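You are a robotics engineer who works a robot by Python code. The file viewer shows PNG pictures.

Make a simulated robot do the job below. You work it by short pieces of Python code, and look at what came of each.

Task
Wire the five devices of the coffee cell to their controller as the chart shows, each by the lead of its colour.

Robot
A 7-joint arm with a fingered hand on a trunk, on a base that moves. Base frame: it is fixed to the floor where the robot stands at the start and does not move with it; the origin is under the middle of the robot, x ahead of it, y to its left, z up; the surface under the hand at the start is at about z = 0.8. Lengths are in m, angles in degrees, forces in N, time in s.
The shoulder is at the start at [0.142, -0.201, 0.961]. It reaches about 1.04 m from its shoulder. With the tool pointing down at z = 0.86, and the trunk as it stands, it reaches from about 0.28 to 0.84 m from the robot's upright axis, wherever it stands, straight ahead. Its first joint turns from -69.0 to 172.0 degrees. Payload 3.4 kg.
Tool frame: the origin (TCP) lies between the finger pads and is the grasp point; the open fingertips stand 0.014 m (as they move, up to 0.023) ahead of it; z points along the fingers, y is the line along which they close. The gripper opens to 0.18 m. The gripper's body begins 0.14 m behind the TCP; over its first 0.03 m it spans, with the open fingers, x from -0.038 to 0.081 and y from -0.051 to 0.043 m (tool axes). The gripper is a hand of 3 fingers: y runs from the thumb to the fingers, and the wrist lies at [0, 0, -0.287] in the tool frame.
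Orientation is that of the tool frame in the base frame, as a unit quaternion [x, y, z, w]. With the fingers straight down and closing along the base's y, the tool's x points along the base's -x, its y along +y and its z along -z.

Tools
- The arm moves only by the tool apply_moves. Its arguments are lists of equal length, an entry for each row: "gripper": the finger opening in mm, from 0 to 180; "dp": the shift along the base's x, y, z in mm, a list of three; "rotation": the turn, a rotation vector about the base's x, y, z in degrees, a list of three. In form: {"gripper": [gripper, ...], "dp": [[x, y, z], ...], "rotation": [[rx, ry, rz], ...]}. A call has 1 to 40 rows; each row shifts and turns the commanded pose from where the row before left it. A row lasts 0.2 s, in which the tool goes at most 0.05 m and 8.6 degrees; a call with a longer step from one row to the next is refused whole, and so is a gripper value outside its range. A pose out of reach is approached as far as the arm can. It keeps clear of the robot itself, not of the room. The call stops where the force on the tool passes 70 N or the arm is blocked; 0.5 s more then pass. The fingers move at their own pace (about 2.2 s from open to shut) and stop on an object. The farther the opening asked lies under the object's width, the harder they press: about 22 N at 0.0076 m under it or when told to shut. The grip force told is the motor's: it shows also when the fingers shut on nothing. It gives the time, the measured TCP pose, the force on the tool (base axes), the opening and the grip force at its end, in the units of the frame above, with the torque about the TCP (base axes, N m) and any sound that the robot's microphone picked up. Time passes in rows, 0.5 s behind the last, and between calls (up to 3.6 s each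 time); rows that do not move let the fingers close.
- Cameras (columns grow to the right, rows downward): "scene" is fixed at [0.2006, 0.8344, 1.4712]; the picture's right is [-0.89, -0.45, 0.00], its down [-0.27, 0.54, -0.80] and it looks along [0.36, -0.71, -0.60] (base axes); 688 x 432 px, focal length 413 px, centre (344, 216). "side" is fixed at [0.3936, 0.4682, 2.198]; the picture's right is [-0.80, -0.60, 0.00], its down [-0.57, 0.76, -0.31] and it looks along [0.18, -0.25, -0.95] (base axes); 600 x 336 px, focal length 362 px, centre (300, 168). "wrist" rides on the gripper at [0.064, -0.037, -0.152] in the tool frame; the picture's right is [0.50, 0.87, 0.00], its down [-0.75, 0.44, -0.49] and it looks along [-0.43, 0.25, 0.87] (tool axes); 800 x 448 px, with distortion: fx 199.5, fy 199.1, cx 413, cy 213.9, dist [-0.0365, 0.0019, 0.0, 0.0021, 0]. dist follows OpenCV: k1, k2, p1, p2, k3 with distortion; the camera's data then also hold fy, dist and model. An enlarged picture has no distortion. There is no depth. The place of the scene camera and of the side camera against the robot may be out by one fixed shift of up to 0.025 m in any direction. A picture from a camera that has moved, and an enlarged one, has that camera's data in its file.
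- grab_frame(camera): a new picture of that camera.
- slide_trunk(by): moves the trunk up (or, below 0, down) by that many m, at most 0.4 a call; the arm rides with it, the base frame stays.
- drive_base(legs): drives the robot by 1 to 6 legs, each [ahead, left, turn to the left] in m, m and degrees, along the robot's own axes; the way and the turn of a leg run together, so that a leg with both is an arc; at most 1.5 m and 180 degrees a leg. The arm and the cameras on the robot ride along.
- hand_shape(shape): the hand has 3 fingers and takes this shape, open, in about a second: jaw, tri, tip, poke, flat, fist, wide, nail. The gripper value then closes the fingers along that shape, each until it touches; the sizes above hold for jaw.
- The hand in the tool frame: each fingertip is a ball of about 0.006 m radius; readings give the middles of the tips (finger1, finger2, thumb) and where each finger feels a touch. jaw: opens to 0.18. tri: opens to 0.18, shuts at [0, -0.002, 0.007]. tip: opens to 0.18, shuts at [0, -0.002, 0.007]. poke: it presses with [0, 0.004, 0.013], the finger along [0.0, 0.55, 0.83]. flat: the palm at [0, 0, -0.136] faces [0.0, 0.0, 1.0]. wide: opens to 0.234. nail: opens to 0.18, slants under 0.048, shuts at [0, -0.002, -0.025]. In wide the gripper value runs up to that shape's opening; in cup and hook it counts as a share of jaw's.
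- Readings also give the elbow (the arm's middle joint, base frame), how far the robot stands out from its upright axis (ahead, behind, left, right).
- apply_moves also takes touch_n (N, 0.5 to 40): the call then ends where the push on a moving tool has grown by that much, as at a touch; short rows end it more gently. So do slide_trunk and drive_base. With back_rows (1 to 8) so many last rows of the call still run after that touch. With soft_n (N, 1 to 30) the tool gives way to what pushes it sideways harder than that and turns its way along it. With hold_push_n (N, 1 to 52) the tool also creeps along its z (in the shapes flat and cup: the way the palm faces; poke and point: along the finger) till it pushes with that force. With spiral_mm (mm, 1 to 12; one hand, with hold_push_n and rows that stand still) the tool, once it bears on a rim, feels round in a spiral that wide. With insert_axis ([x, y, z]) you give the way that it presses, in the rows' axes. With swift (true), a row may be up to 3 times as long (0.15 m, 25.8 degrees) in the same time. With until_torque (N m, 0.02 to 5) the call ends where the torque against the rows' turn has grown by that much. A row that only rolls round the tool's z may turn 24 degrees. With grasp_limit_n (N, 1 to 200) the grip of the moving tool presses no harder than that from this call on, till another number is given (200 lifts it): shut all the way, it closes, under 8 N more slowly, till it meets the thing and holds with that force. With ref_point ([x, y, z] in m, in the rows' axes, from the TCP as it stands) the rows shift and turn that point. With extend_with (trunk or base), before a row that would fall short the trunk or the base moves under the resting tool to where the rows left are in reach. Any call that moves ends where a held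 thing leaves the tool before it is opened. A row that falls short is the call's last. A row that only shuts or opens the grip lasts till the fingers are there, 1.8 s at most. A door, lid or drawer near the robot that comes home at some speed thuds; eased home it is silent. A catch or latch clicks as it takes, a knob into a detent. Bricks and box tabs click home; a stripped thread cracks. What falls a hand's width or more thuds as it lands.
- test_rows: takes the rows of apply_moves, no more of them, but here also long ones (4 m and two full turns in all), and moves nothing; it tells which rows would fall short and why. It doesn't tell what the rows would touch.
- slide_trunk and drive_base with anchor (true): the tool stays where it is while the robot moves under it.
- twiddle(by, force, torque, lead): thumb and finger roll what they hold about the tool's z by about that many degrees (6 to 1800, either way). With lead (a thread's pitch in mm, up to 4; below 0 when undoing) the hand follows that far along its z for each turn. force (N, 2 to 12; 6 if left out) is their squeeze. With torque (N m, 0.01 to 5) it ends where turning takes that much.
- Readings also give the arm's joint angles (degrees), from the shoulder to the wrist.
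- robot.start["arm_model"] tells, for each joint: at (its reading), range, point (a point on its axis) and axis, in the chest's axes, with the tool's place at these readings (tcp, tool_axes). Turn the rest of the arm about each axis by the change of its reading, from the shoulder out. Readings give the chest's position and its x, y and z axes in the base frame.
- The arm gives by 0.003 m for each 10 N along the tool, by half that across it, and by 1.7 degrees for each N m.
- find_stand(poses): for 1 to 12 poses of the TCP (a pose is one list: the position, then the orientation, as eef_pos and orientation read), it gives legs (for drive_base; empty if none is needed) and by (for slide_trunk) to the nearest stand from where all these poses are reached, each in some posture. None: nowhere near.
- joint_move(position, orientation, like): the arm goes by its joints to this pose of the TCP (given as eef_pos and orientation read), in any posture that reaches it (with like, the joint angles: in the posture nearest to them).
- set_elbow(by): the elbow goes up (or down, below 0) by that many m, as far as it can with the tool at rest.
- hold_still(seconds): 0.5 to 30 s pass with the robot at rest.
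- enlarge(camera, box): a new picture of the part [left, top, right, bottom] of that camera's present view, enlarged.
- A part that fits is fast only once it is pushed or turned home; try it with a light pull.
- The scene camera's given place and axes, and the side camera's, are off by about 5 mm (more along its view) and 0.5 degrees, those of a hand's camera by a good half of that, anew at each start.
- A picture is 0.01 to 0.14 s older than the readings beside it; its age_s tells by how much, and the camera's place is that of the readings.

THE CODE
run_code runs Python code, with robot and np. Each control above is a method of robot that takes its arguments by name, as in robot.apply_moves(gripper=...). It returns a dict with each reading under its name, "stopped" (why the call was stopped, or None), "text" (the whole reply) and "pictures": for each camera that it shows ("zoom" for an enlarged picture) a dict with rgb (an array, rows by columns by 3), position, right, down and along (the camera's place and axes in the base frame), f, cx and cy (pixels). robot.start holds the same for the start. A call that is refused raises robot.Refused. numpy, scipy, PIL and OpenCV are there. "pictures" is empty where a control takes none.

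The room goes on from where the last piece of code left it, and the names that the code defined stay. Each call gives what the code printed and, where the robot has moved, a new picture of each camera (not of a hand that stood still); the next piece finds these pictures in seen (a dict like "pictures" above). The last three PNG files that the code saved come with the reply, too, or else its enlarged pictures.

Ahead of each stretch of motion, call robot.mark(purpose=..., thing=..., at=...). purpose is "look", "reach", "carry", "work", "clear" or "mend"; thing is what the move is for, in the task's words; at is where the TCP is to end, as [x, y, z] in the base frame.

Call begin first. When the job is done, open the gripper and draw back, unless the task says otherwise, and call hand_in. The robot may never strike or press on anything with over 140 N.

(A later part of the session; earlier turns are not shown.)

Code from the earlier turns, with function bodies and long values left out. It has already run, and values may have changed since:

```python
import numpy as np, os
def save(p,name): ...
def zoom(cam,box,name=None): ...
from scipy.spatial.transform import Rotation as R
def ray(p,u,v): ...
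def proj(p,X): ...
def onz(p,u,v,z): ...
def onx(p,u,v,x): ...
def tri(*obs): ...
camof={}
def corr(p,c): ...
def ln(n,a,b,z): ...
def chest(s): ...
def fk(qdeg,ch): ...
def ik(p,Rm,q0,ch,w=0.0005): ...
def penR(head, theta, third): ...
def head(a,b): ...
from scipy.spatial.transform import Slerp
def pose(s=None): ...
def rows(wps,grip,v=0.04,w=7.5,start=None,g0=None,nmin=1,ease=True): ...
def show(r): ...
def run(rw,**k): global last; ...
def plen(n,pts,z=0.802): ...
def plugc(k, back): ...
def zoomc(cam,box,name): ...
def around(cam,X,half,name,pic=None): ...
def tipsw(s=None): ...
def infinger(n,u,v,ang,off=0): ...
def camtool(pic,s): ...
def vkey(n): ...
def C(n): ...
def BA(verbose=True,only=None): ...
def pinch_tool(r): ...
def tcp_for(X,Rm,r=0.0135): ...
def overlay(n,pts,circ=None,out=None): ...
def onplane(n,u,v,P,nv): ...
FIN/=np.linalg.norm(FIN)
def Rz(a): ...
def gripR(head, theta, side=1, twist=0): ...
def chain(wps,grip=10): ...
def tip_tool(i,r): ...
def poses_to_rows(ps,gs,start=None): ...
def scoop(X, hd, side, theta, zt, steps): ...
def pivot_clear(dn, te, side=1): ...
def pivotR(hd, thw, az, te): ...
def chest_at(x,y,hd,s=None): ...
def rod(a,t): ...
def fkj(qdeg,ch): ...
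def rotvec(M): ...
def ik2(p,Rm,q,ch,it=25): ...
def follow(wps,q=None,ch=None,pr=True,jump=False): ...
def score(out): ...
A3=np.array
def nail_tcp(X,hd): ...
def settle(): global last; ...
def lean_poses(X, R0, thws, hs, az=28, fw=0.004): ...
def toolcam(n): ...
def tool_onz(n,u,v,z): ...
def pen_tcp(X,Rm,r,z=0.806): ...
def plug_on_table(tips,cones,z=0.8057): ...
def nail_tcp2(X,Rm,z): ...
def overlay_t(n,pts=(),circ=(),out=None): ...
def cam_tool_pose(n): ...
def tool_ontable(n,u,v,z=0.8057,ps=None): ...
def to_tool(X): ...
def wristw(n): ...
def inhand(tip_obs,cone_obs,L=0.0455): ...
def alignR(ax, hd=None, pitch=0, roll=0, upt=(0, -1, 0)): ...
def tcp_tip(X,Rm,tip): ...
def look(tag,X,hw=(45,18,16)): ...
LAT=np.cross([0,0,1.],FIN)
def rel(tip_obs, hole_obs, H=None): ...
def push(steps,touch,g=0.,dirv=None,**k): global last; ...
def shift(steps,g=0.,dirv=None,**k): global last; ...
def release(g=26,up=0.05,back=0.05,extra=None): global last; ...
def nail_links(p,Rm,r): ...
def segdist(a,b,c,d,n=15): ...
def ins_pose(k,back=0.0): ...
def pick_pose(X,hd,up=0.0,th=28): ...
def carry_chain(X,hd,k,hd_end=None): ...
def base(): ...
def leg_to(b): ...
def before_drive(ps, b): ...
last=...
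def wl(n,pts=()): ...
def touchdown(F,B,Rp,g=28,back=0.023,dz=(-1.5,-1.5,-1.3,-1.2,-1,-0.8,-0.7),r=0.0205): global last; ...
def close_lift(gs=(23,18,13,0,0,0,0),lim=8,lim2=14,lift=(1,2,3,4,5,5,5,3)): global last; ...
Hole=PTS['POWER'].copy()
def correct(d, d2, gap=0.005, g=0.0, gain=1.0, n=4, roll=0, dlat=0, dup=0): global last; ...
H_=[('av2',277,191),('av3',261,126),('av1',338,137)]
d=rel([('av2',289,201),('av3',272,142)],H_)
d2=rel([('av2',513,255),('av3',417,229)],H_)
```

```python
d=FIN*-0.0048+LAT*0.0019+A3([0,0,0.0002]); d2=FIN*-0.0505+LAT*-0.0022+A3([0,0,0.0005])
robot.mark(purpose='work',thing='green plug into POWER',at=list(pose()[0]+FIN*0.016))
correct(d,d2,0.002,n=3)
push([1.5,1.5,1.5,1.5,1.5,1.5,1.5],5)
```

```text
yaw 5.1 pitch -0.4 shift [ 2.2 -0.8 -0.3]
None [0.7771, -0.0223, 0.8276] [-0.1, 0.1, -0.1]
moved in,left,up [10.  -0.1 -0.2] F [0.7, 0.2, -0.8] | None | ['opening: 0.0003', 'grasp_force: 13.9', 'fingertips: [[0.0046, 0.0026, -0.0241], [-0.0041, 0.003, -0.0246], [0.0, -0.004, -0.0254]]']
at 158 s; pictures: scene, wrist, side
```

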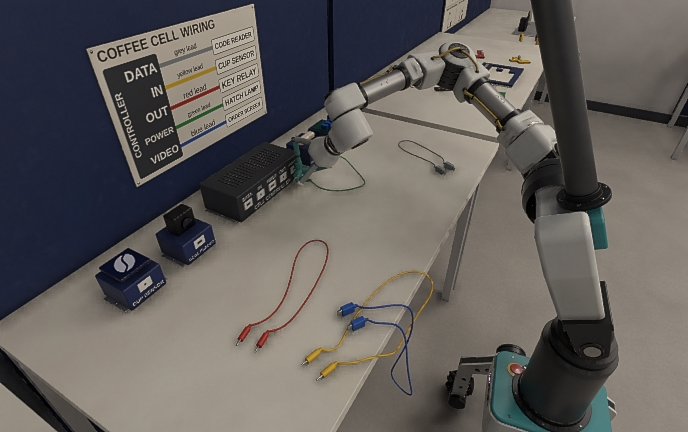

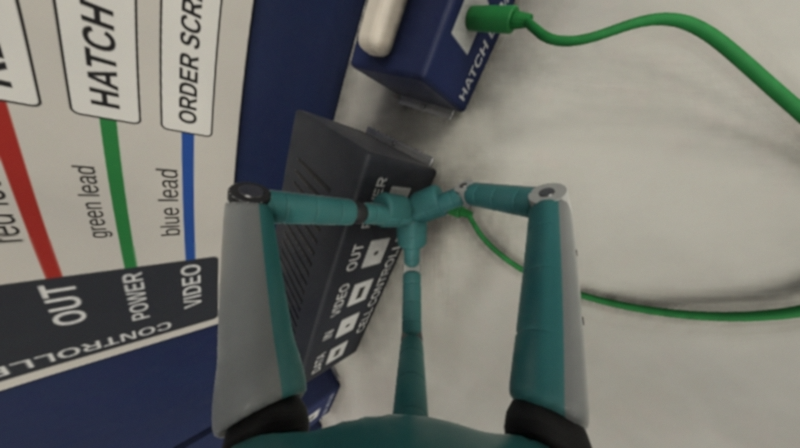

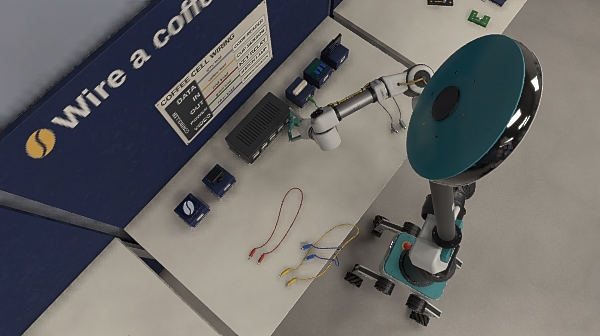

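```python
look('aw',Hole-FIN*0.015,(55,18,16))
```

```text
at 158 s; pictures: aw1.png, aw2.png, aw3.png
```

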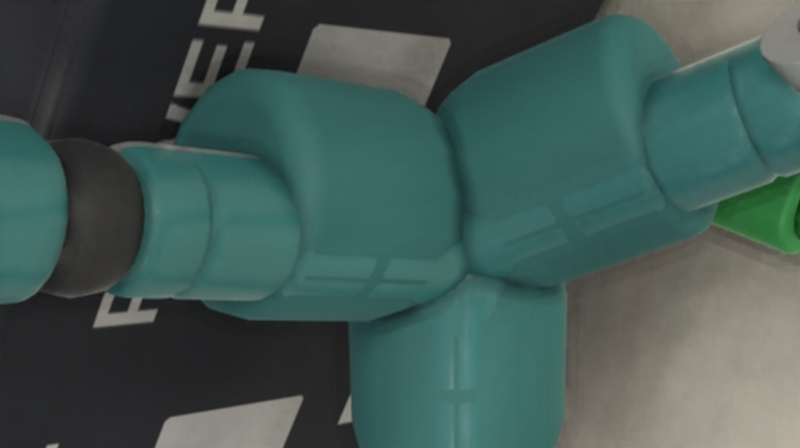

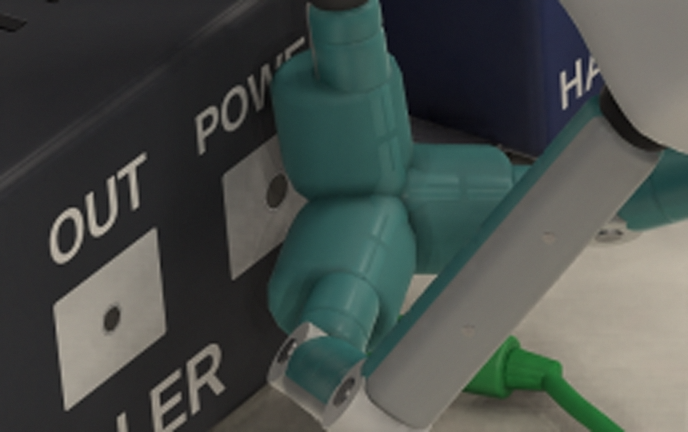

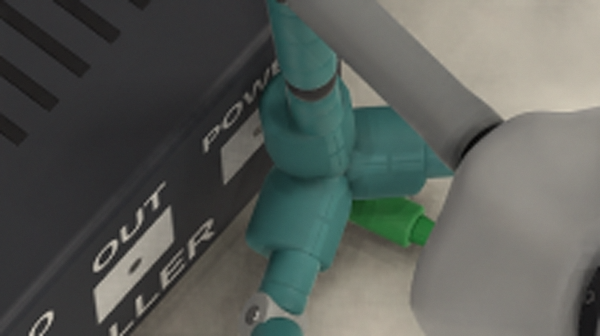

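```python
Xc=onz(C('aw2'),556,376,0.8057); print(Xc)
Xb=Xc+FIN*0.02
around('wrist',Xb,70,'ax1'); around('scene',Xb,22,'ax2'); around('side',Xb,18,'ax3')
# thumb geometry from the earlier pictures
print(tri((C('at2'),432,20),(C('at3'),372,157)))
```

```text
[ 0.7455 -0.03    0.8057]
(array([ 0.7523, -0.0077,  0.8899]), [0.4, 0.4])
at 158 s; pictures: ax1.png, ax2.png, ax3.png
```

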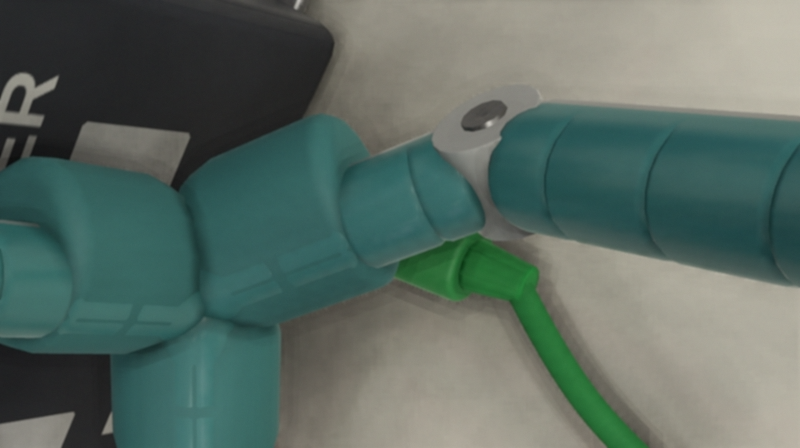

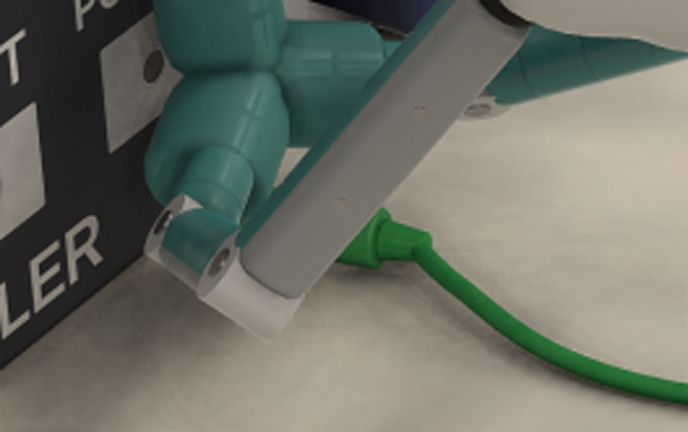

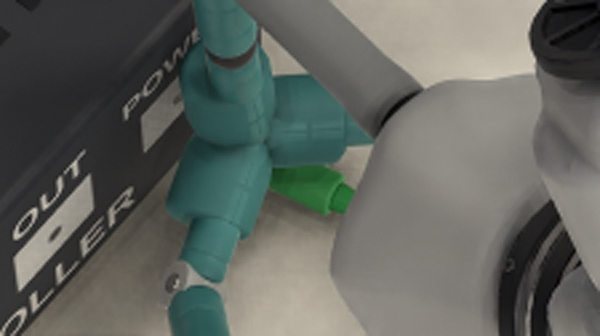

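```python
c1=tool_ontable('ax1',527,283); r1=tool_ontable('ax1',462,267); c2=onz(C('ax2'),427,243,0.8057); r2=onz(C('ax2'),378,238,0.8057)
m3=onz(C('ax3'),275,177,0.8057); r3=onz(C('ax3'),336,196,0.8057)
hdg=lambda a,b: np.degrees(np.arctan2((a-b)[1],(a-b)[0]))
print(c1,r1,hdg(r1,c1));print(c2,r2,hdg(r2,c2));print(m3,r3,hdg(m3,r3))
hd=hdg(m3,r3); f=A3([np.cos(np.radians(hd)),np.sin(np.radians(hd)),0])
Fp=(r2+r3)/2+f*0.0275; print('front',Fp,'tip gap',(Hole-(Fp+f*0.009))@FIN)
Rp=penR(hd,28,'thumb'); pp=pen_tcp(Fp-f*0.023,Rp,0.0205,0.808)
L=nail_links(pp,Rp,0.0205)
for l in L: print([(round((Hole-x)@FIN*1000),round((x-Hole)@LAT*1000),round((x[2]-0.8)*1000)) for x in l])
print(last['joint angles'] if 'joint angles' in last else last.keys(), base())
```

```text
[ 0.7439 -0.0344  0.8057] [ 0.7538 -0.0317  0.8057] 15.149035539470285
[ 0.7461 -0.0313  0.8057] [ 0.7552 -0.0285  0.8057] 17.04729904590732
[ 0.7712 -0.0241  0.8057] [ 0.755  -0.0293  0.8057] 18.017641084258734
front [ 0.7813 -0.0204  0.8057] tip gap 0.004917047370796726
[(29, -30, 8), (38, -66, 10), (60, -97, 44)]
[(41, 3, 8), (71, 24, 10), (109, 34, 44)]
[(10, -4, 23), (-15, 5, 49), (-15, 5, 100)]
[-36.0, 143.3, 67.4, 100.0, -115.0, 75.1, 86.6] [-0.0356  0.0592  7.    ]
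at 158 s; pictures: none, as the robot has not moved
```

```python
Xd=Fp-f*0.0235
Rd=penR(10,42,'thumb')
pd=A3([Xd[0],Xd[1],0.8113])-Rd@A3([0,0.005,-0.0205])
p,Rm=pose()
wps=[(pd+[0,0,0.005],Rd)]
Rd2=penR(0,42,'thumb'); pd2=A3([Xd[0]-0.05,Xd[1]+0.004,0.8113])-Rd2@A3([0,0.005,-0.0205])
t=robot.test_rows(**chain(wps+[(pd,Rd),(pd2,Rd2)],0))['text'];print(t,pd)
if 'every row' in t:
    robot.mark(purpose='mend',thing='green plug that slipped out, slide it back from the controller',at=list(pd2))
    last=robot.apply_moves(**rows([((p+pd)/2+[-0.003,0,0.008],Slerp([0,1],R.from_matrix([Rm,Rd]))(0.5).as_matrix())]+wps,0,v=0.012,w=6))
    print(last['stopped'],last['eef_pos'],last['ft_force'])
    last=robot.apply_moves(gripper=[0.]*8,dp=[[0,0,-1.3]]*8,rotation=[[0,0,0]]*8,touch_n=2.5)
    print(last['stopped'],last['eef_pos'],last['ft_force'],last['touch'])
```

```text
every row is in reach
fingertips at the last pose, as now bent (base frame): [[0.71, -0.028, 0.816], [0.709, -0.019, 0.816], [0.713, -0.023, 0.822]] [ 0.7761 -0.0247  0.7994]
None [0.7775, -0.0224, 0.8042] [-0.9, 0.0, -0.6]
Traceback (most recent call last):
  File "code123", line 13, in <module>
    print(last['stopped'],last['eef_pos'],last['ft_force'],last['touch'])
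                                                           ~~~~^^^^^^^^^
KeyError: 'touch'
at 161 s; pictures: scene, wrist, side
```

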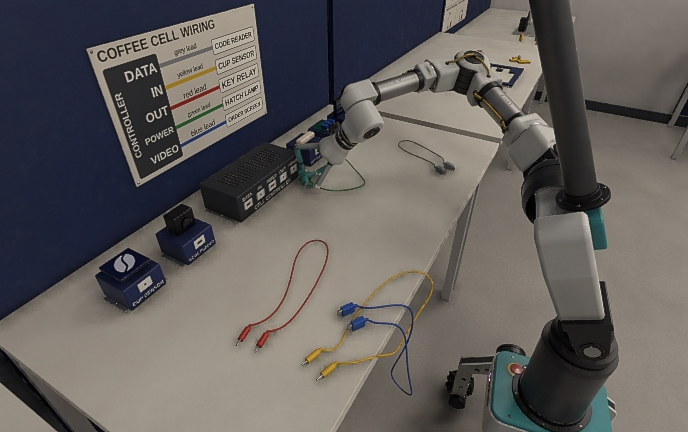

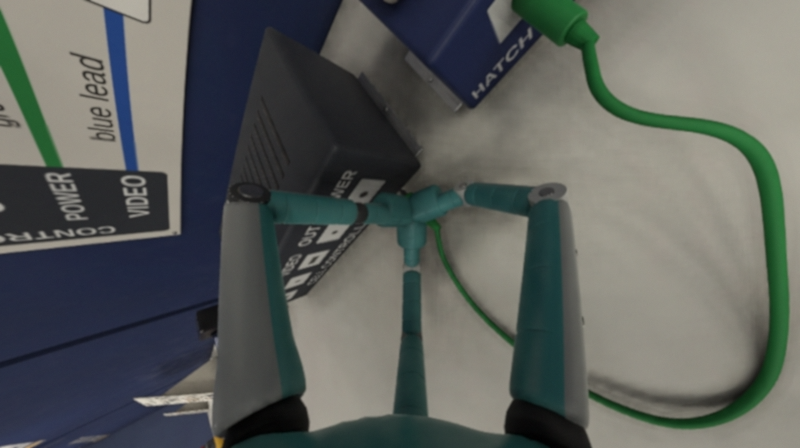

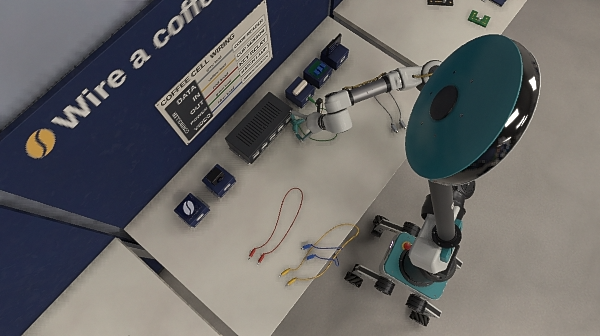

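```python
print(last['text']); wl('ay1'); around('scene',Xd,22,'ay2'); around('side',Xd,18,'ay3')
```

```text
clock: 161.1
eef_pos: [0.7781, -0.0252, 0.8018]
orientation: [0.715, -0.601, 0.23, -0.275]
ft_force: [0.1, -0.2, 2.1]
moment: [0.0, 0.01, 0.01]
opening: 0.0003
grasp_force: 13.8
shape: nail
fingertips: [[0.0051, 0.0006, -0.0242], [-0.0031, 0.0032, -0.0258], [0.0, -0.004, -0.0254]]
joint angles: [-37.1, 131.5, 66.9, 102.7, -107.7, 58.4, 58.2]
elbow: [0.4067, -0.3598, 1.0785]
joints allow a turn about the tool's z of: [120.0, -230.0]
trunk travel left (down, up): [-0.073, 0.469]
robot x, y, heading: [-0.0356, 0.0592, 7.0]
stands out: [0.814, 0.257, 0.259, 0.556]
chest position: [0.091, 0.0696, 0.9658]
chest axes: [[0.9002, 0.1107, -0.4212], [-0.12, 0.9928, 0.0044], [0.4187, 0.0466, 0.9069]]
stopped in row 5: the force on the tool changed by as much as was asked; the commanded pose now lies on the row's line, as far along as the tool got
at 161 s; pictures: ay1.png, ay2.png, ay3.png
```

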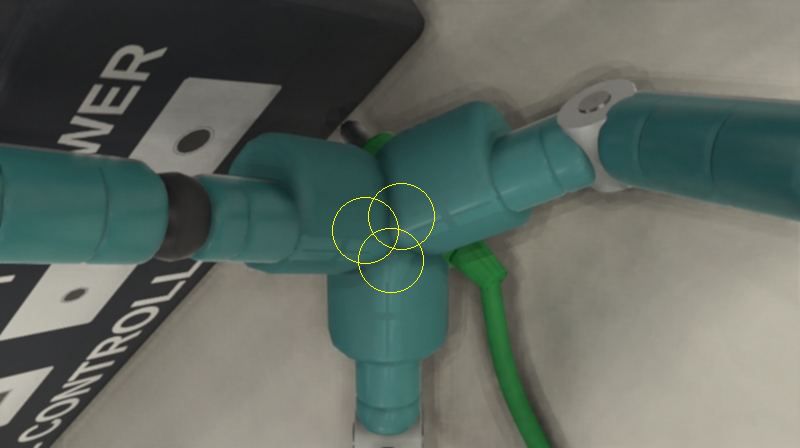

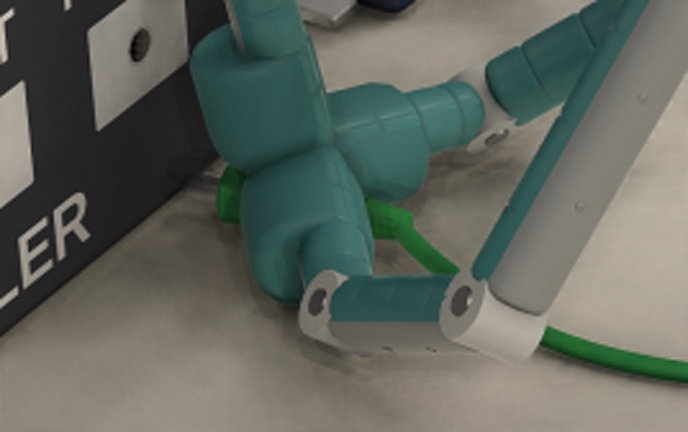

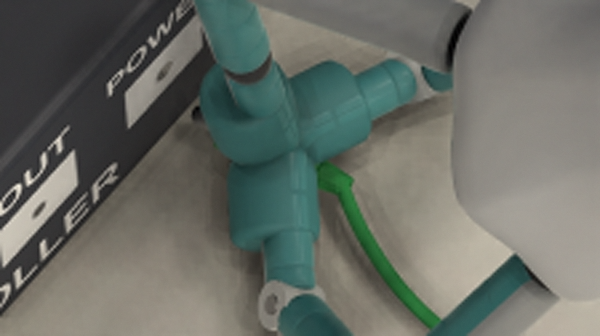

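```python
p,Rm=pose()
T=tool_ontable('ay1',349,127); Cn=tool_ontable('ay1',494,280); print(T,Cn,hdg(T,Cn))
rw=rows([(p+A3([-0.05,0.002,-0.0005]),Rm)],0,v=0.01)
last=robot.apply_moves(**rw); print(last['stopped'],last['eef_pos'],last['ft_force'],last['fingertips'])
wl('az1'); around('scene',Xd-FIN*0.05,22,'az2'); around('side',Xd-FIN*0.05,18,'az3')
```

```text
[ 0.7904 -0.0274  0.8057] [ 0.7455 -0.0335  0.8057] 7.657270497239719
None [0.7276, -0.0217, 0.8012] [0.7, -0.4, 0.2] [[0.0051, 0.0022, -0.0245], [-0.0031, 0.0032, -0.0258], [0.0, -0.004, -0.0254]]
at 163 s; pictures: scene, wrist, side, az1.png, az2.png, az3.png
```

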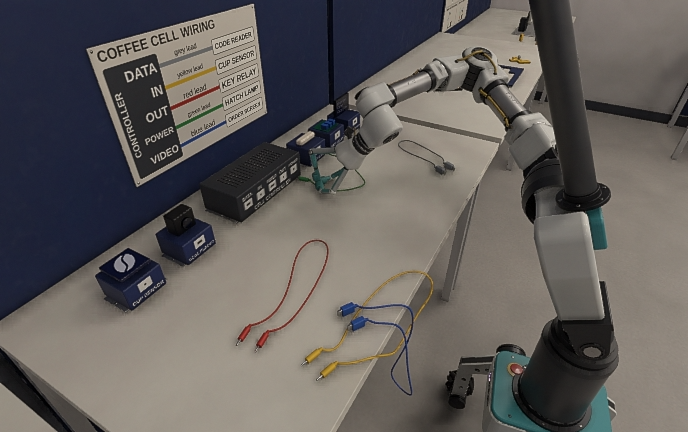

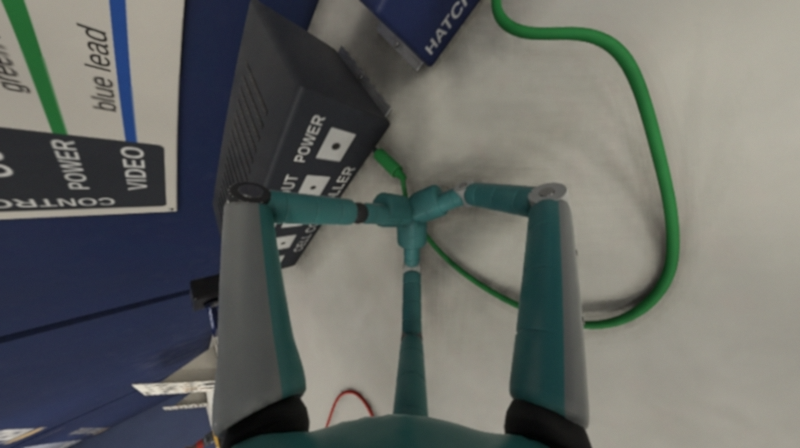

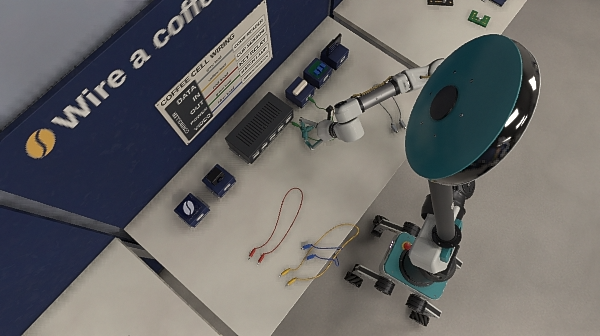

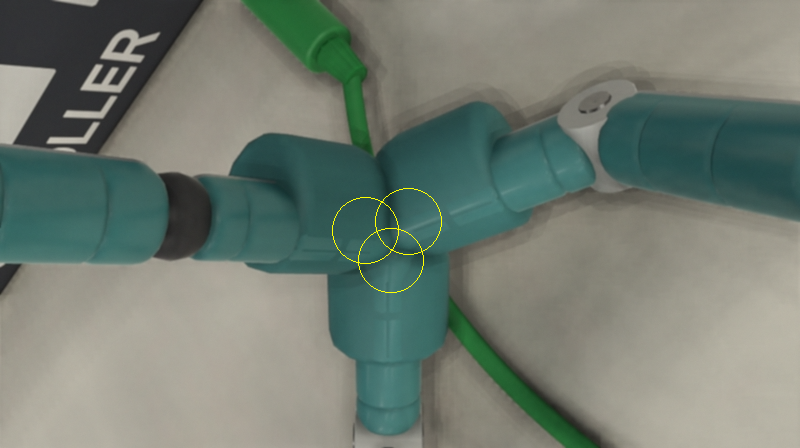

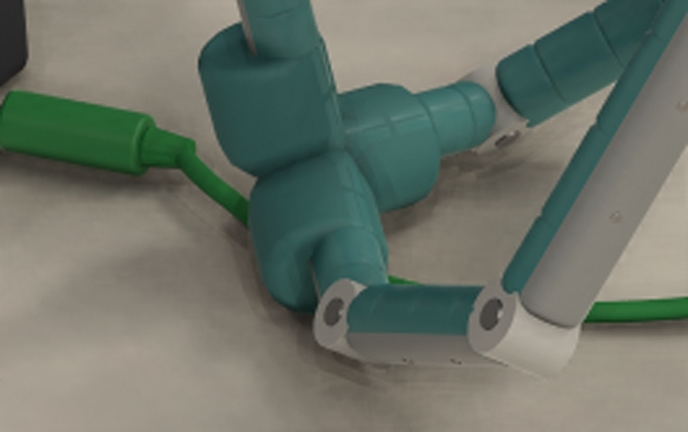

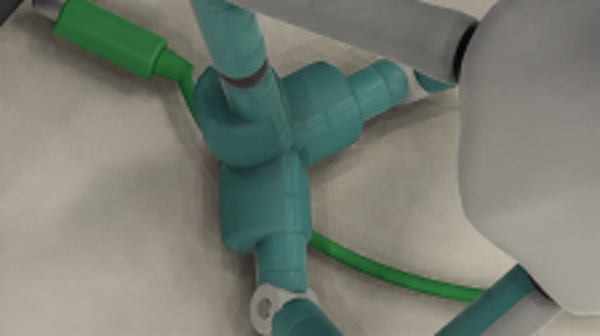

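```python
p,Rm=pose(); ctr=p+Rm@A3([0,-0.02,-0.04])
around('scene',ctr,45,'ba2'); around('side',ctr,36,'ba3'); zoomc('wrist',[200,110,600,334],'ba1')
```

```text
at 163 s; pictures: ba2.png, ba3.png, ba1.png
```

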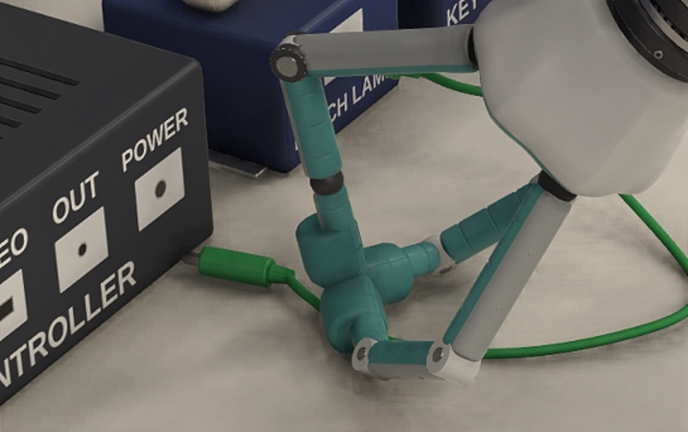

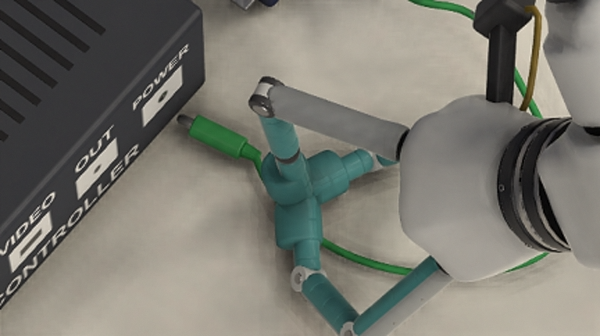

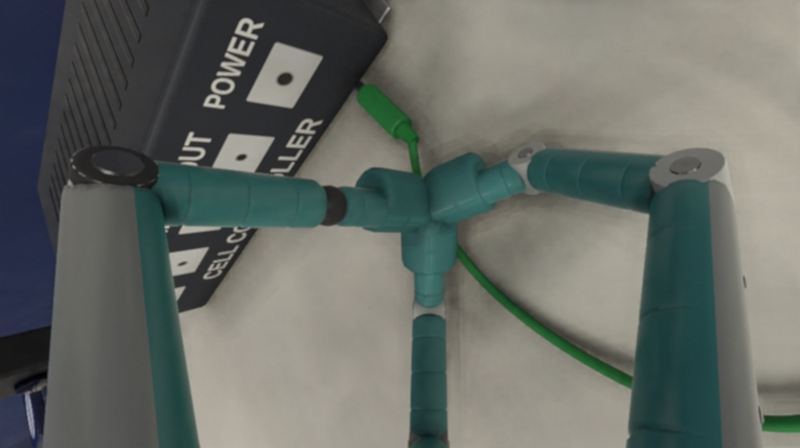

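```python
def ttri(*obs):
    X,r=tri(*[((wristw(n) if camof[n]=='wrist' else C(n)),u,v) for n,u,v in obs]); t=to_tool([X])[0]*1000
    print('tool',t.round(1),'radial',round(np.hypot(t[0],t[1]),1),r,'world',X.round(4)); return X
ttri(('ba2',326,183),('ba3',287,155),('ba1',332,205))
ttri(('ba2',292,58),('ba3',266,97),('ba1',110,198))
ttri(('ba2',368,358),('ba3',307,277),('ba1',430,308))
ttri(('ba2',455,362),('ba3',352,328))
ttri(('ba2',442,255),('ba3',378,160),('ba1',530,168))
Fp=(onz(C('ba2'),203,259,0.8057)+onz(C('ba3'),195,126,0.8057))/2
Cp=(onz(C('ba2'),291,274,0.8057)+onz(C('ba3'),258,157,0.8057))/2
print(Fp,Cp,hdg(Fp,Cp),(Hole-Cp)@FIN, tool_ontable('az1',352,78))
```

```text
tool [ -1.5 -34.8 -45.6] radial 34.8 [0.6, 0.9, 0.5] world [ 0.7226 -0.0212  0.8584]
tool [ -2.7 -78.6 -77.9] radial 78.7 [1.0, 0.8, 0.6] world [ 0.733  -0.0181  0.9117]
tool [-37.5  20.5 -29.3] radial 42.7 [2.0, 0.8, 2.4] world [0.6868 0.0092 0.8091]
tool [-56.8  35.1 -67.5] radial 66.8 [2.4, 2.4] world [0.6475 0.0219 0.8277]
tool [ 37.1  21.3 -30.8] radial 42.8 [0.5, 1.9, 1.6] world [ 0.6981 -0.0646  0.8096]
[ 0.7829 -0.0247  0.8057] [ 0.7469 -0.0307  0.8057] 9.508325530944068 0.04727646163075231 [ 0.7465 -0.0317  0.8057]
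at 163 s; pictures: none, as the robot has not moved
```

```python
for z in (0.802,0.805):
    print(z,onz(C('az3'),196,115,z),tool_ontable('az1',366,150,z),onz(C('az2'),247,215,z),onz(C('az3'),318,238,z),tool_ontable('az1',455,320,z))
a=tool_ontable('az1',352,90,0.805); b=tool_ontable('az1',366,150,0.803); c=tool_ontable('az1',455,320,0.802); print(a,b,c,hdg(a,b),hdg(b,c))
```

```text
0.802 [ 0.739  -0.0237  0.802 ] [ 0.7349 -0.0222  0.802 ] [ 0.7284 -0.0214  0.802 ] [ 0.6926 -0.0148  0.802 ] [ 0.6949 -0.0159  0.802 ]
0.805 [ 0.7382 -0.0226  0.805 ] [ 0.7334 -0.0239  0.805 ] [ 0.726  -0.0175  0.805 ] [ 0.6919 -0.0138  0.805 ] [ 0.6942 -0.0178  0.805 ]
[ 0.7451 -0.0297  0.805 ] [ 0.7344 -0.0228  0.803 ] [ 0.6949 -0.0159  0.802 ] -32.84861084293632 -9.845070747731235
at 163 s; pictures: none, as the robot has not moved
```

```python
Xk=A3([0.728,-0.0205,0.802]); Rk=gripR(-17,4,1,5)
pk=nail_tcp2(Xk,Rk,0.807)
p,Rm=pose()
mid=Slerp([0,1],R.from_matrix([Rm,Rk]))(0.5).as_matrix()
ctr0=p+Rm@A3([0,0,-0.025]); ctr1=pk+Rk@A3([0,0,-0.025])
pm=(ctr0+ctr1)/2+A3([-0.012,0,0.014])-mid@A3([0,0,-0.025])
wps=[(pm,mid),(pk+[0,0,0.007],Rk)]
for a,b in wps:
    L=nail_links(a,b,0.017); print([[(round((Hole-x)@FIN*1000),round((x-Hole)@LAT*1000),round((x[2]-0.8)*1000)) for x in l] for l in L])
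t=robot.test_rows(**chain(wps+[(pk,Rk),(pk-FIN*0.06,Rk)],22))['text'];print(t)
if 'every row' in t:
    last=robot.apply_moves(**rows(wps,22,v=0.015,w=7.5,g0=0),grasp_limit_n=200,touch_n=6) if False else robot.apply_moves(**rows(wps,22,v=0.015,w=7.5,g0=6),grasp_limit_n=200)
    print(last['stopped'],last['eef_pos'],last['ft_force'],last['fingertips'])
    wl('bb1',[Xk])
```

```text
[[(82, -29, 27), (75, -64, 35), (83, -95, 75)], [(103, -9, 22), (139, -2, 22), (178, -3, 55)], [(77, -1, 34), (60, 22, 57), (60, 32, 107)]]
[[(54, -23, 15), (28, -45, 29), (12, -60, 75)], [(83, -18, 13), (117, -30, 22), (143, -38, 66)], [(64, 5, 14), (59, 40, 25), (58, 65, 70)]]
every row is in reach
fingertips at the last pose, as now bent (base frame): [[0.672, -0.025, 0.806], [0.664, -0.025, 0.807], [0.668, -0.018, 0.808]]
None [0.7277, -0.0248, 0.7892] [0.2, 0.1, 0.2] [[0.0155, 0.0081, -0.0233], [-0.0152, 0.0092, -0.0243], [-0.0001, -0.0172, -0.0238]]
at 167 s; pictures: scene, wrist, side, bb1.png
```

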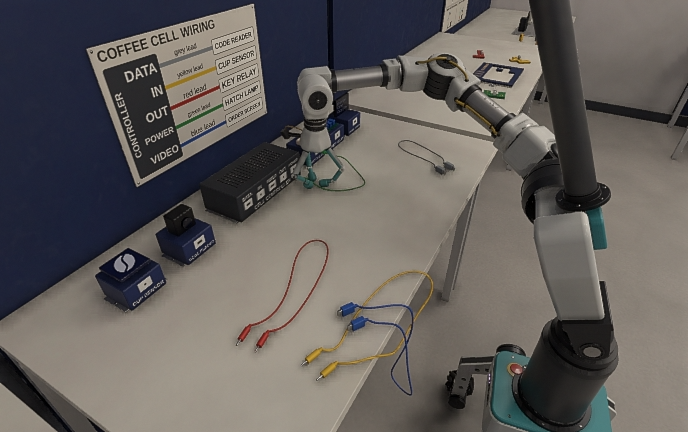

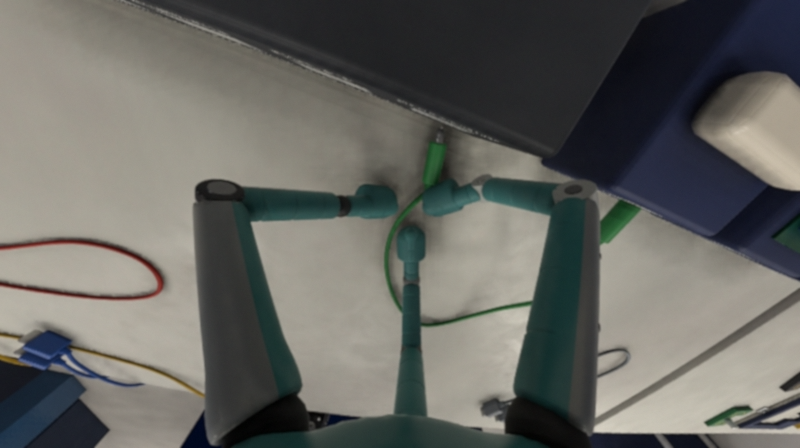

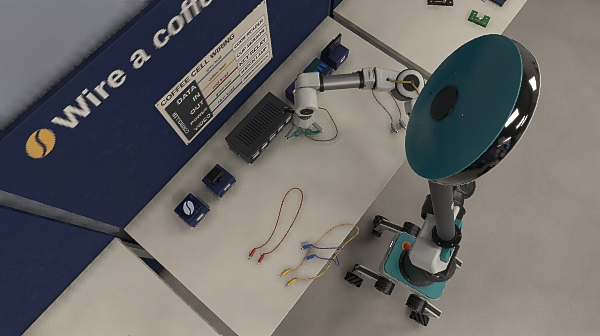

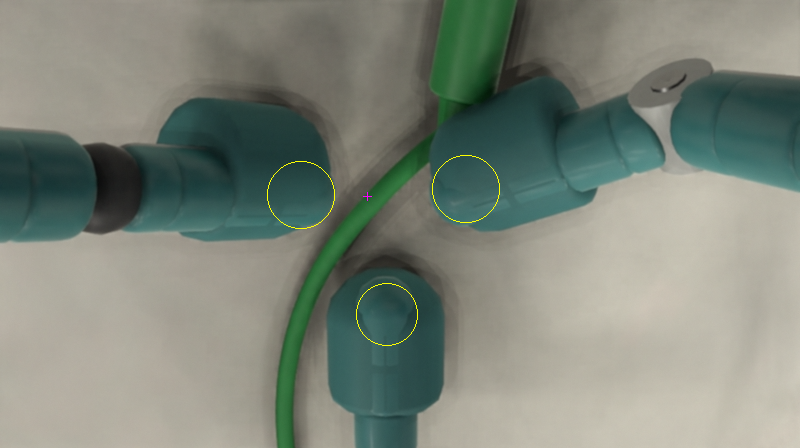

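```python
Xk2=tool_ontable('bb1',326,262,0.802); Xk3=tool_ontable('bb1',372,203,0.802); Xk4=tool_ontable('bb1',296,330,0.802); print(Xk2,hdg(Xk3,Xk4))
Rk2=gripR(hdg(Xk3,Xk4),4,1,5); pk2=nail_tcp2(Xk2+A3([0,-0.001,0]),Rk2,0.807)
p,Rm=pose(); print((pk2-p)*1000)
last=robot.apply_moves(**rows([(pk2+[0,0,0.004],Rk2)],20,v=0.008,w=5))
last=robot.apply_moves(gripper=[20.]*8,dp=[[0,0,-1.3]]*8,rotation=[[0,0,0]]*8,touch_n=2.5)
print(last['stopped'],last['eef_pos'],last['ft_force'],[l for l in last['text'].split('\n') if any(x in l for x in ['fingertips','touch:'])])
wl('bc1',[Xk2])
```

```text
[ 0.7116 -0.0168  0.802 ] -11.510830310609851
[-14.9248   2.3251  -6.8131]
stopped in row 6: the force on the tool changed by as much as was asked; the commanded pose now lies on the row's line, as far along as the tool got [0.7129, -0.0232, 0.7819] [-0.2, 0.2, 1.1] ['fingertips: [[0.0145, 0.0081, -0.0253], [-0.0139, 0.0082, -0.0249], [-0.0001, -0.0154, -0.0247]]', 'touch: [-, -, [-0.0044, -0.0145, -0.018]]']
at 170 s; pictures: scene, wrist, side, bc1.png
```

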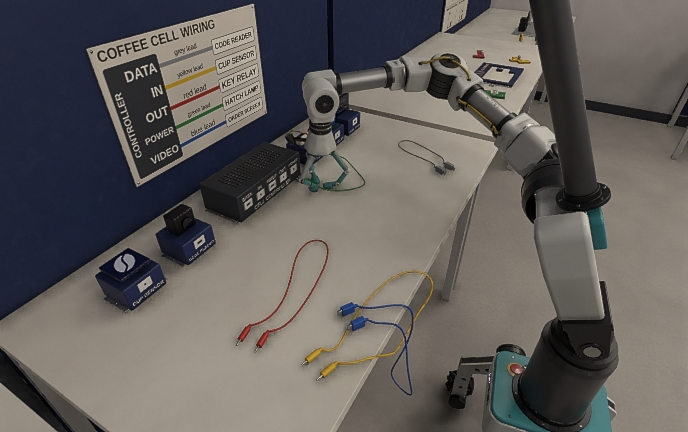

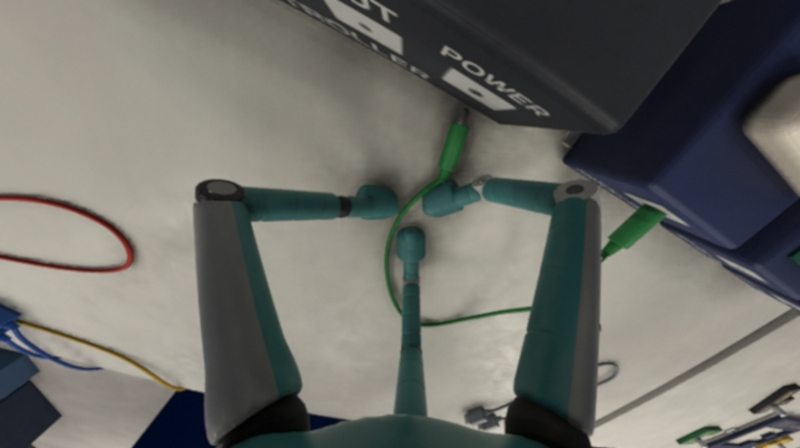

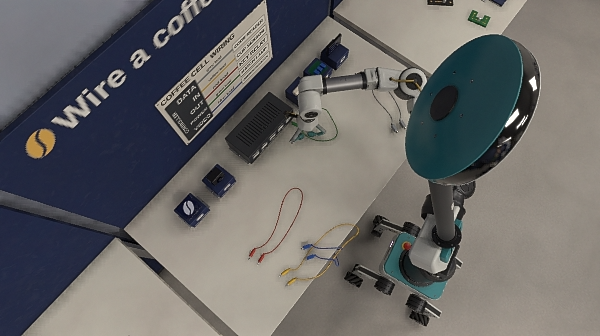

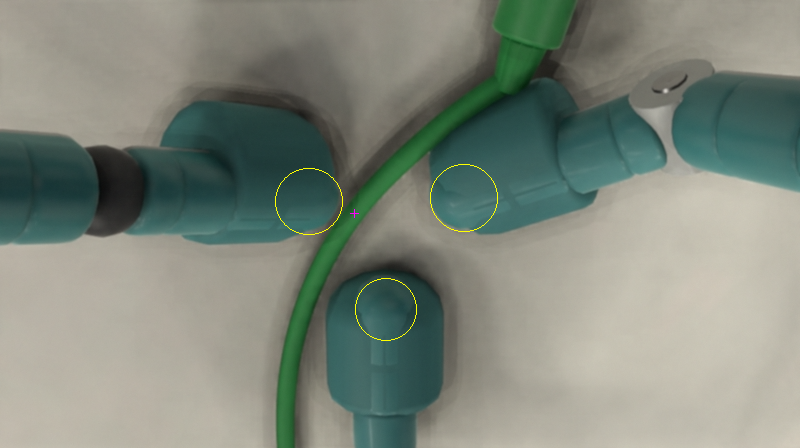

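```python
last=robot.apply_moves(gripper=[14.,8.,0.,0.,0.],dp=[[0,0,0]]*5,rotation=[[0,0,0]]*5,grasp_limit_n=6)
print(last['stopped'],last['ft_force'],[l for l in last['text'].split('\n') if any(x in l for x in ['fingertips','touch:','opening','grasp_f'])])
p,Rm=pose()
wps=[(p+A3([-0.008,0.001,0.003]),Rm),(p+A3([-0.065,0.008,0.003]),Rm)]
last=robot.apply_moves(**rows(wps,0,v=0.012))
print(last['stopped'],last['eef_pos'],last['ft_force'],[l for l in last['text'].split('\n') if any(x in l for x in ['fingertips','touch:','opening','grasp_f'])])
zoomc('wrist',[330,80,570,230],'bd1'); around('scene',A3([0.70,-0.02,0.806]),26,'bd2'); around('side',A3([0.70,-0.02,0.806]),22,'bd3')
```

```text
None [0.5, 0.4, 1.6] ['opening: 0.0', 'grasp_force: 6.1', 'fingertips: [[0.0045, 0.0025, -0.0236], [-0.0036, 0.0026, -0.0243], [0.0001, -0.0066, -0.0236]]', 'touch: [-, -, [-0.0025, -0.0031, -0.0199]]']
None [0.649, -0.0152, 0.7862] [0.8, -0.2, 0.1] ['opening: 0.0', 'grasp_force: 6.1', 'fingertips: [[0.0045, 0.0025, -0.0236], [-0.0036, 0.0026, -0.0243], [0.0001, -0.0066, -0.0236]]']
at 174 s; pictures: scene, wrist, side, bd1.png, bd2.png, bd3.png
```

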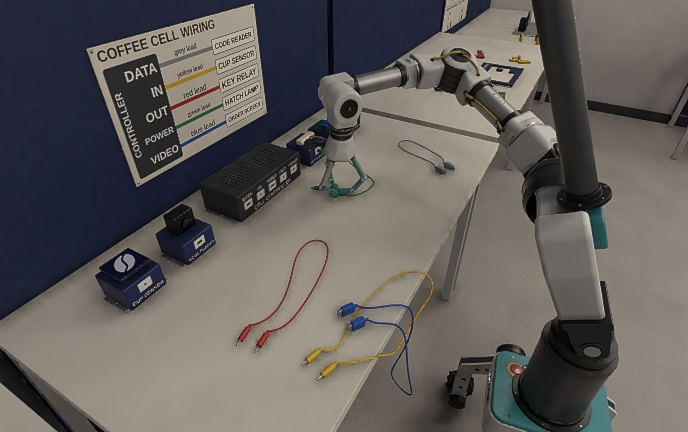

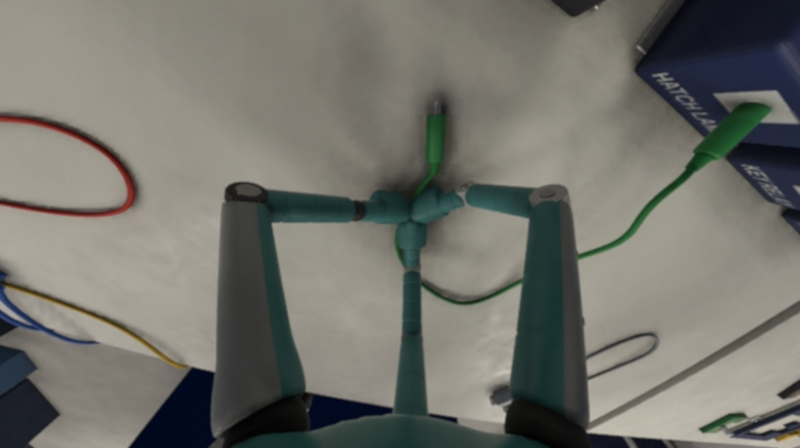

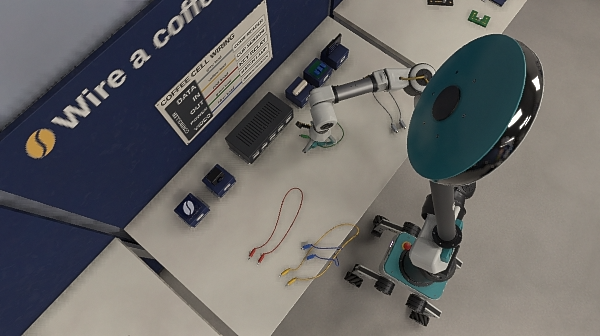

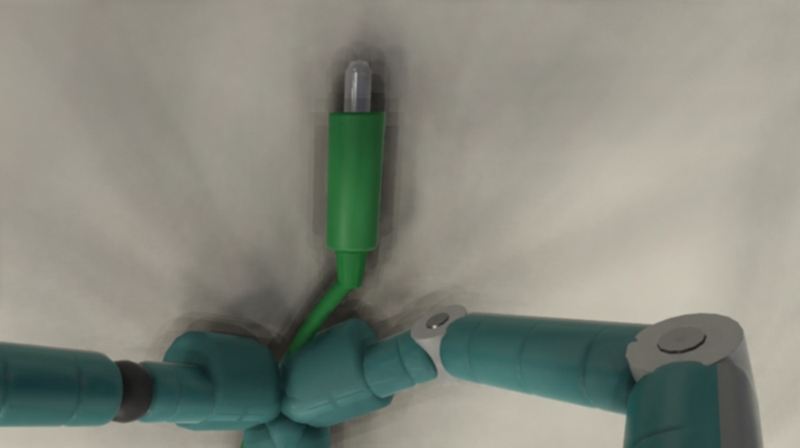

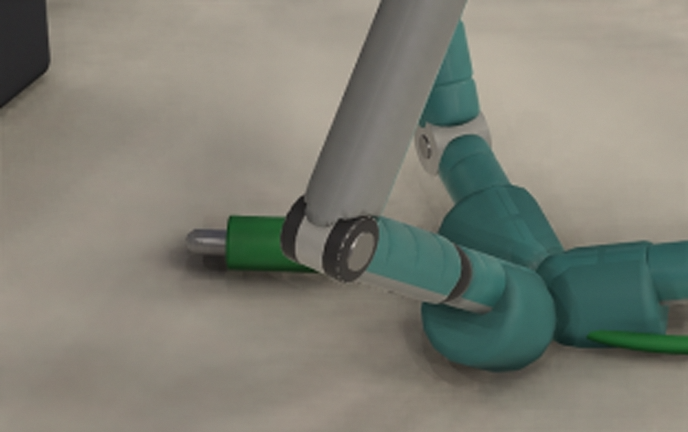

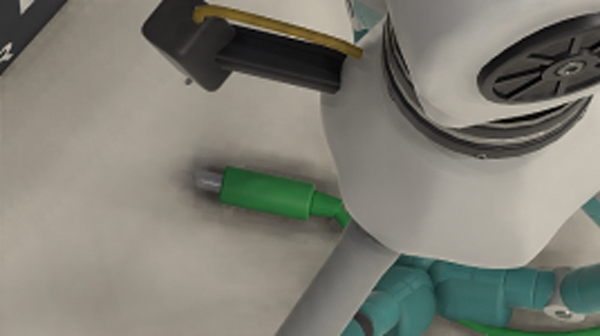

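```python
Ts,f,hd=plug_on_table([('bd2',189,241),('bd3',198,179)],[('bd3',343,208),('bd3',343,208)])
F=tool_ontable('bd1',357,115); B=tool_ontable('bd1',349,284); print(F,B,hdg(F,B),hd,Ts.mean(0)-f*0.009,(Hole-F)@FIN)
hd=hdg(F,B); f=(F-B)/np.linalg.norm(F-B)
Rp=penR(hd,28,'thumb'); BACK=0.020
pp=pen_tcp(F-f*(BACK+0.003),Rp,0.0205,0.808)
p,Rm=pose()
mid=Slerp([0,1],R.from_matrix([Rm,Rp]))(0.55).as_matrix()
ctr0=p+Rm@A3([0,0,-0.025]); ctr1=pp+Rp@A3([0,0,-0.025])
pm=ctr0+(ctr1-ctr0)*0.55+A3([0,0,0.02])-mid@A3([0,0,-0.025])
wps=[(p+[0,0,0.013],Rm),(pm,mid),(pp+[0,0,0.008],Rp)]
t=robot.test_rows(**chain(wps+[(pp,Rp)],28))['text'];print(t,pp)
if 'every row' in t:
    robot.mark(purpose='reach',thing='green lead, second plug',at=list(pp))
    rw=rows(wps,28,v=0.015,w=7.5)
    rw={'gripper':[12.,20.]+rw['gripper'],'dp':[[0,0,0]]*2+rw['dp'],'rotation':[[0,0,0]]*2+rw['rotation']}
    last=robot.apply_moves(**rw,grasp_limit_n=200)
    print(last['stopped'],last['eef_pos'],last['ft_force'])
    wl('be1',[F,B])
```

```text
tips [[0.7251, 0.0037], [0.725, 0.0026]] len [0.0465 0.046 ]
[ 0.7169 -0.0024  0.8057] [ 0.6833 -0.0169  0.8057] 23.353045172279828 25.15827290684159 [ 0.7169 -0.0007  0.8057] 0.07843502233526281
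every row is in reach
fingertips at the last pose, as now bent (base frame): [[0.704, -0.013, 0.809], [0.7, -0.005, 0.81], [0.71, -0.005, 0.815]] [ 0.7148 -0.0033  0.7909]
None [0.7148, -0.0032, 0.7984] [0.4, 1.9, 0.1]
at 178 s; pictures: scene, wrist, side, be1.png
```

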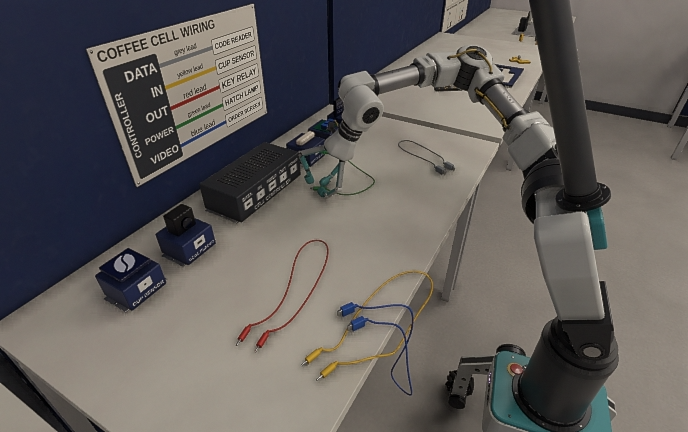

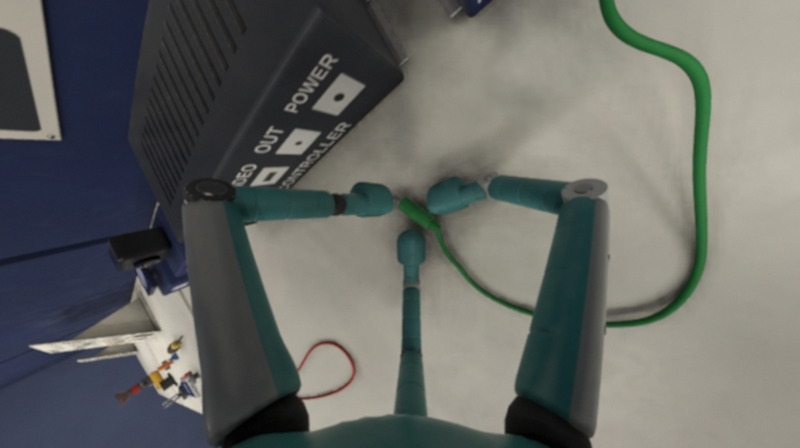

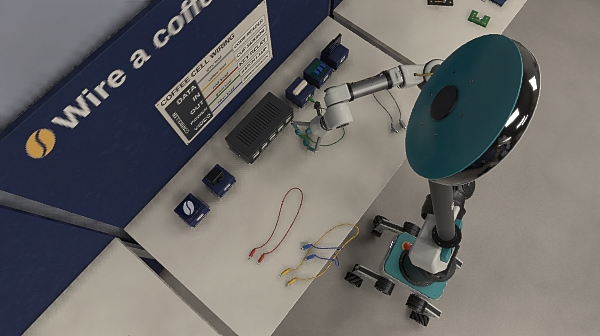

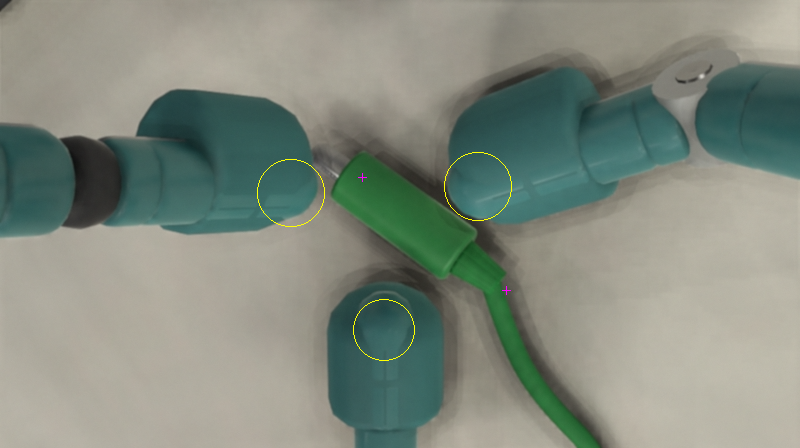

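```python
F=tool_ontable('be1',349,172); B=tool_ontable('be1',496,284)
touchdown(F,B,Rp,back=0.020)
def rep(tag=''):
    print(tag,last.get('stopped'),last['eef_pos'],last['ft_force'],[l for l in last['text'].split('\n') if any(x in l for x in ['clock','fingertips','touch:','grasp_f','opening','heard'])])
def close_lift2(gs=(23,18,13,0,0,0),lim=8,lim2=14,lim3=6,lift=(1,2,3,4,5,5,4),n2=3):
    global last
    dz=([-.8,-.7,-.5]+[0]*10)[:len(gs)]
    last=robot.apply_moves(gripper=[float(g) for g in gs],dp=[[0,0,z] for z in dz],rotation=[[0,0,0]]*len(gs),grasp_limit_n=lim); rep('closed')
    last=robot.apply_moves(gripper=[0.]*len(lift),dp=[[0,0,z] for z in lift],rotation=[[0,0,0]]*len(lift)); rep('lifted')
    if lim2:
        last=robot.apply_moves(gripper=[0.]*n2,dp=[[0,0,2]]*n2,rotation=[[0,0,0]]*n2,grasp_limit_n=lim2); rep('swung')
    if lim3:
        last=robot.apply_moves(gripper=[0.]*2,dp=[[0,0,2]]*2,rotation=[[0,0,0]]*2,grasp_limit_n=lim3); rep('eased')
def handlook(tag):
    p,Rm=pose(); X=p+Rm@A3([0,-0.002,-0.016]); wl(tag+'1')
    for cam,h,k in (('scene',20,'2'),('side',18,'3')):
        around(cam,X,h,tag+k)
close_lift2()
handlook('bf')
```

```text
heading 24.346132199580754 corr [2.6 1.6 0. ]
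None [0.7171, -0.0009, 0.7914] [0.3, -0.2, -0.6] []
closed None [0.7182, -0.0003, 0.788] [0.1, 0.4, 0.4] ['clock: 182.1', 'opening: 0.0145', 'grasp_force: 7.9', 'fingertips: [[0.0113, 0.0046, -0.0257], [-0.0104, 0.0048, -0.0263], [0.0, -0.0121, -0.0259]]', 'touch: [[0.0049, 0.0066, -0.021], [-0.0062, 0.0062, -0.0213], [0.0014, -0.0101, -0.0202]]']
lifted None [0.7172, -0.0026, 0.8114] [0.3, -0.4, -0.7] ['clock: 183.9', 'opening: 0.014', 'grasp_force: 7.7', 'fingertips: [[0.0113, 0.0046, -0.0257], [-0.0109, 0.0061, -0.0262], [-0.0004, -0.0115, -0.0269]]', 'touch: [[0.0054, 0.0074, -0.0208], [-0.0049, 0.0068, -0.0205], [0.0005, -0.0102, -0.0202]]']
swung None [0.717, -0.0017, 0.8177] [-0.3, -0.1, 0.0] ['clock: 185.0', 'opening: 0.0139', 'grasp_force: 14.0', 'fingertips: [[0.0105, 0.0068, -0.0257], [-0.0109, 0.0061, -0.0262], [-0.0004, -0.0113, -0.026]]', 'touch: [[0.0055, 0.0075, -0.0217], [-0.005, 0.0073, -0.0215], [0.0023, -0.009, -0.0198]]']
eased None [0.7165, -0.0015, 0.823] [-0.3, 0.0, -0.8] ['clock: 186.0', 'opening: 0.0135', 'grasp_force: 6.6', 'fingertips: [[0.0105, 0.0068, -0.0257], [-0.0109, 0.0061, -0.0262], [0.0001, -0.0123, -0.0256]]', 'touch: [[0.0063, 0.0074, -0.0216], [-0.0053, 0.0071, -0.0225], [-0.0007, -0.0087, -0.0204]]']
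at 186 s; pictures: scene, wrist, side, bf1.png, bf2.png, bf3.png
```

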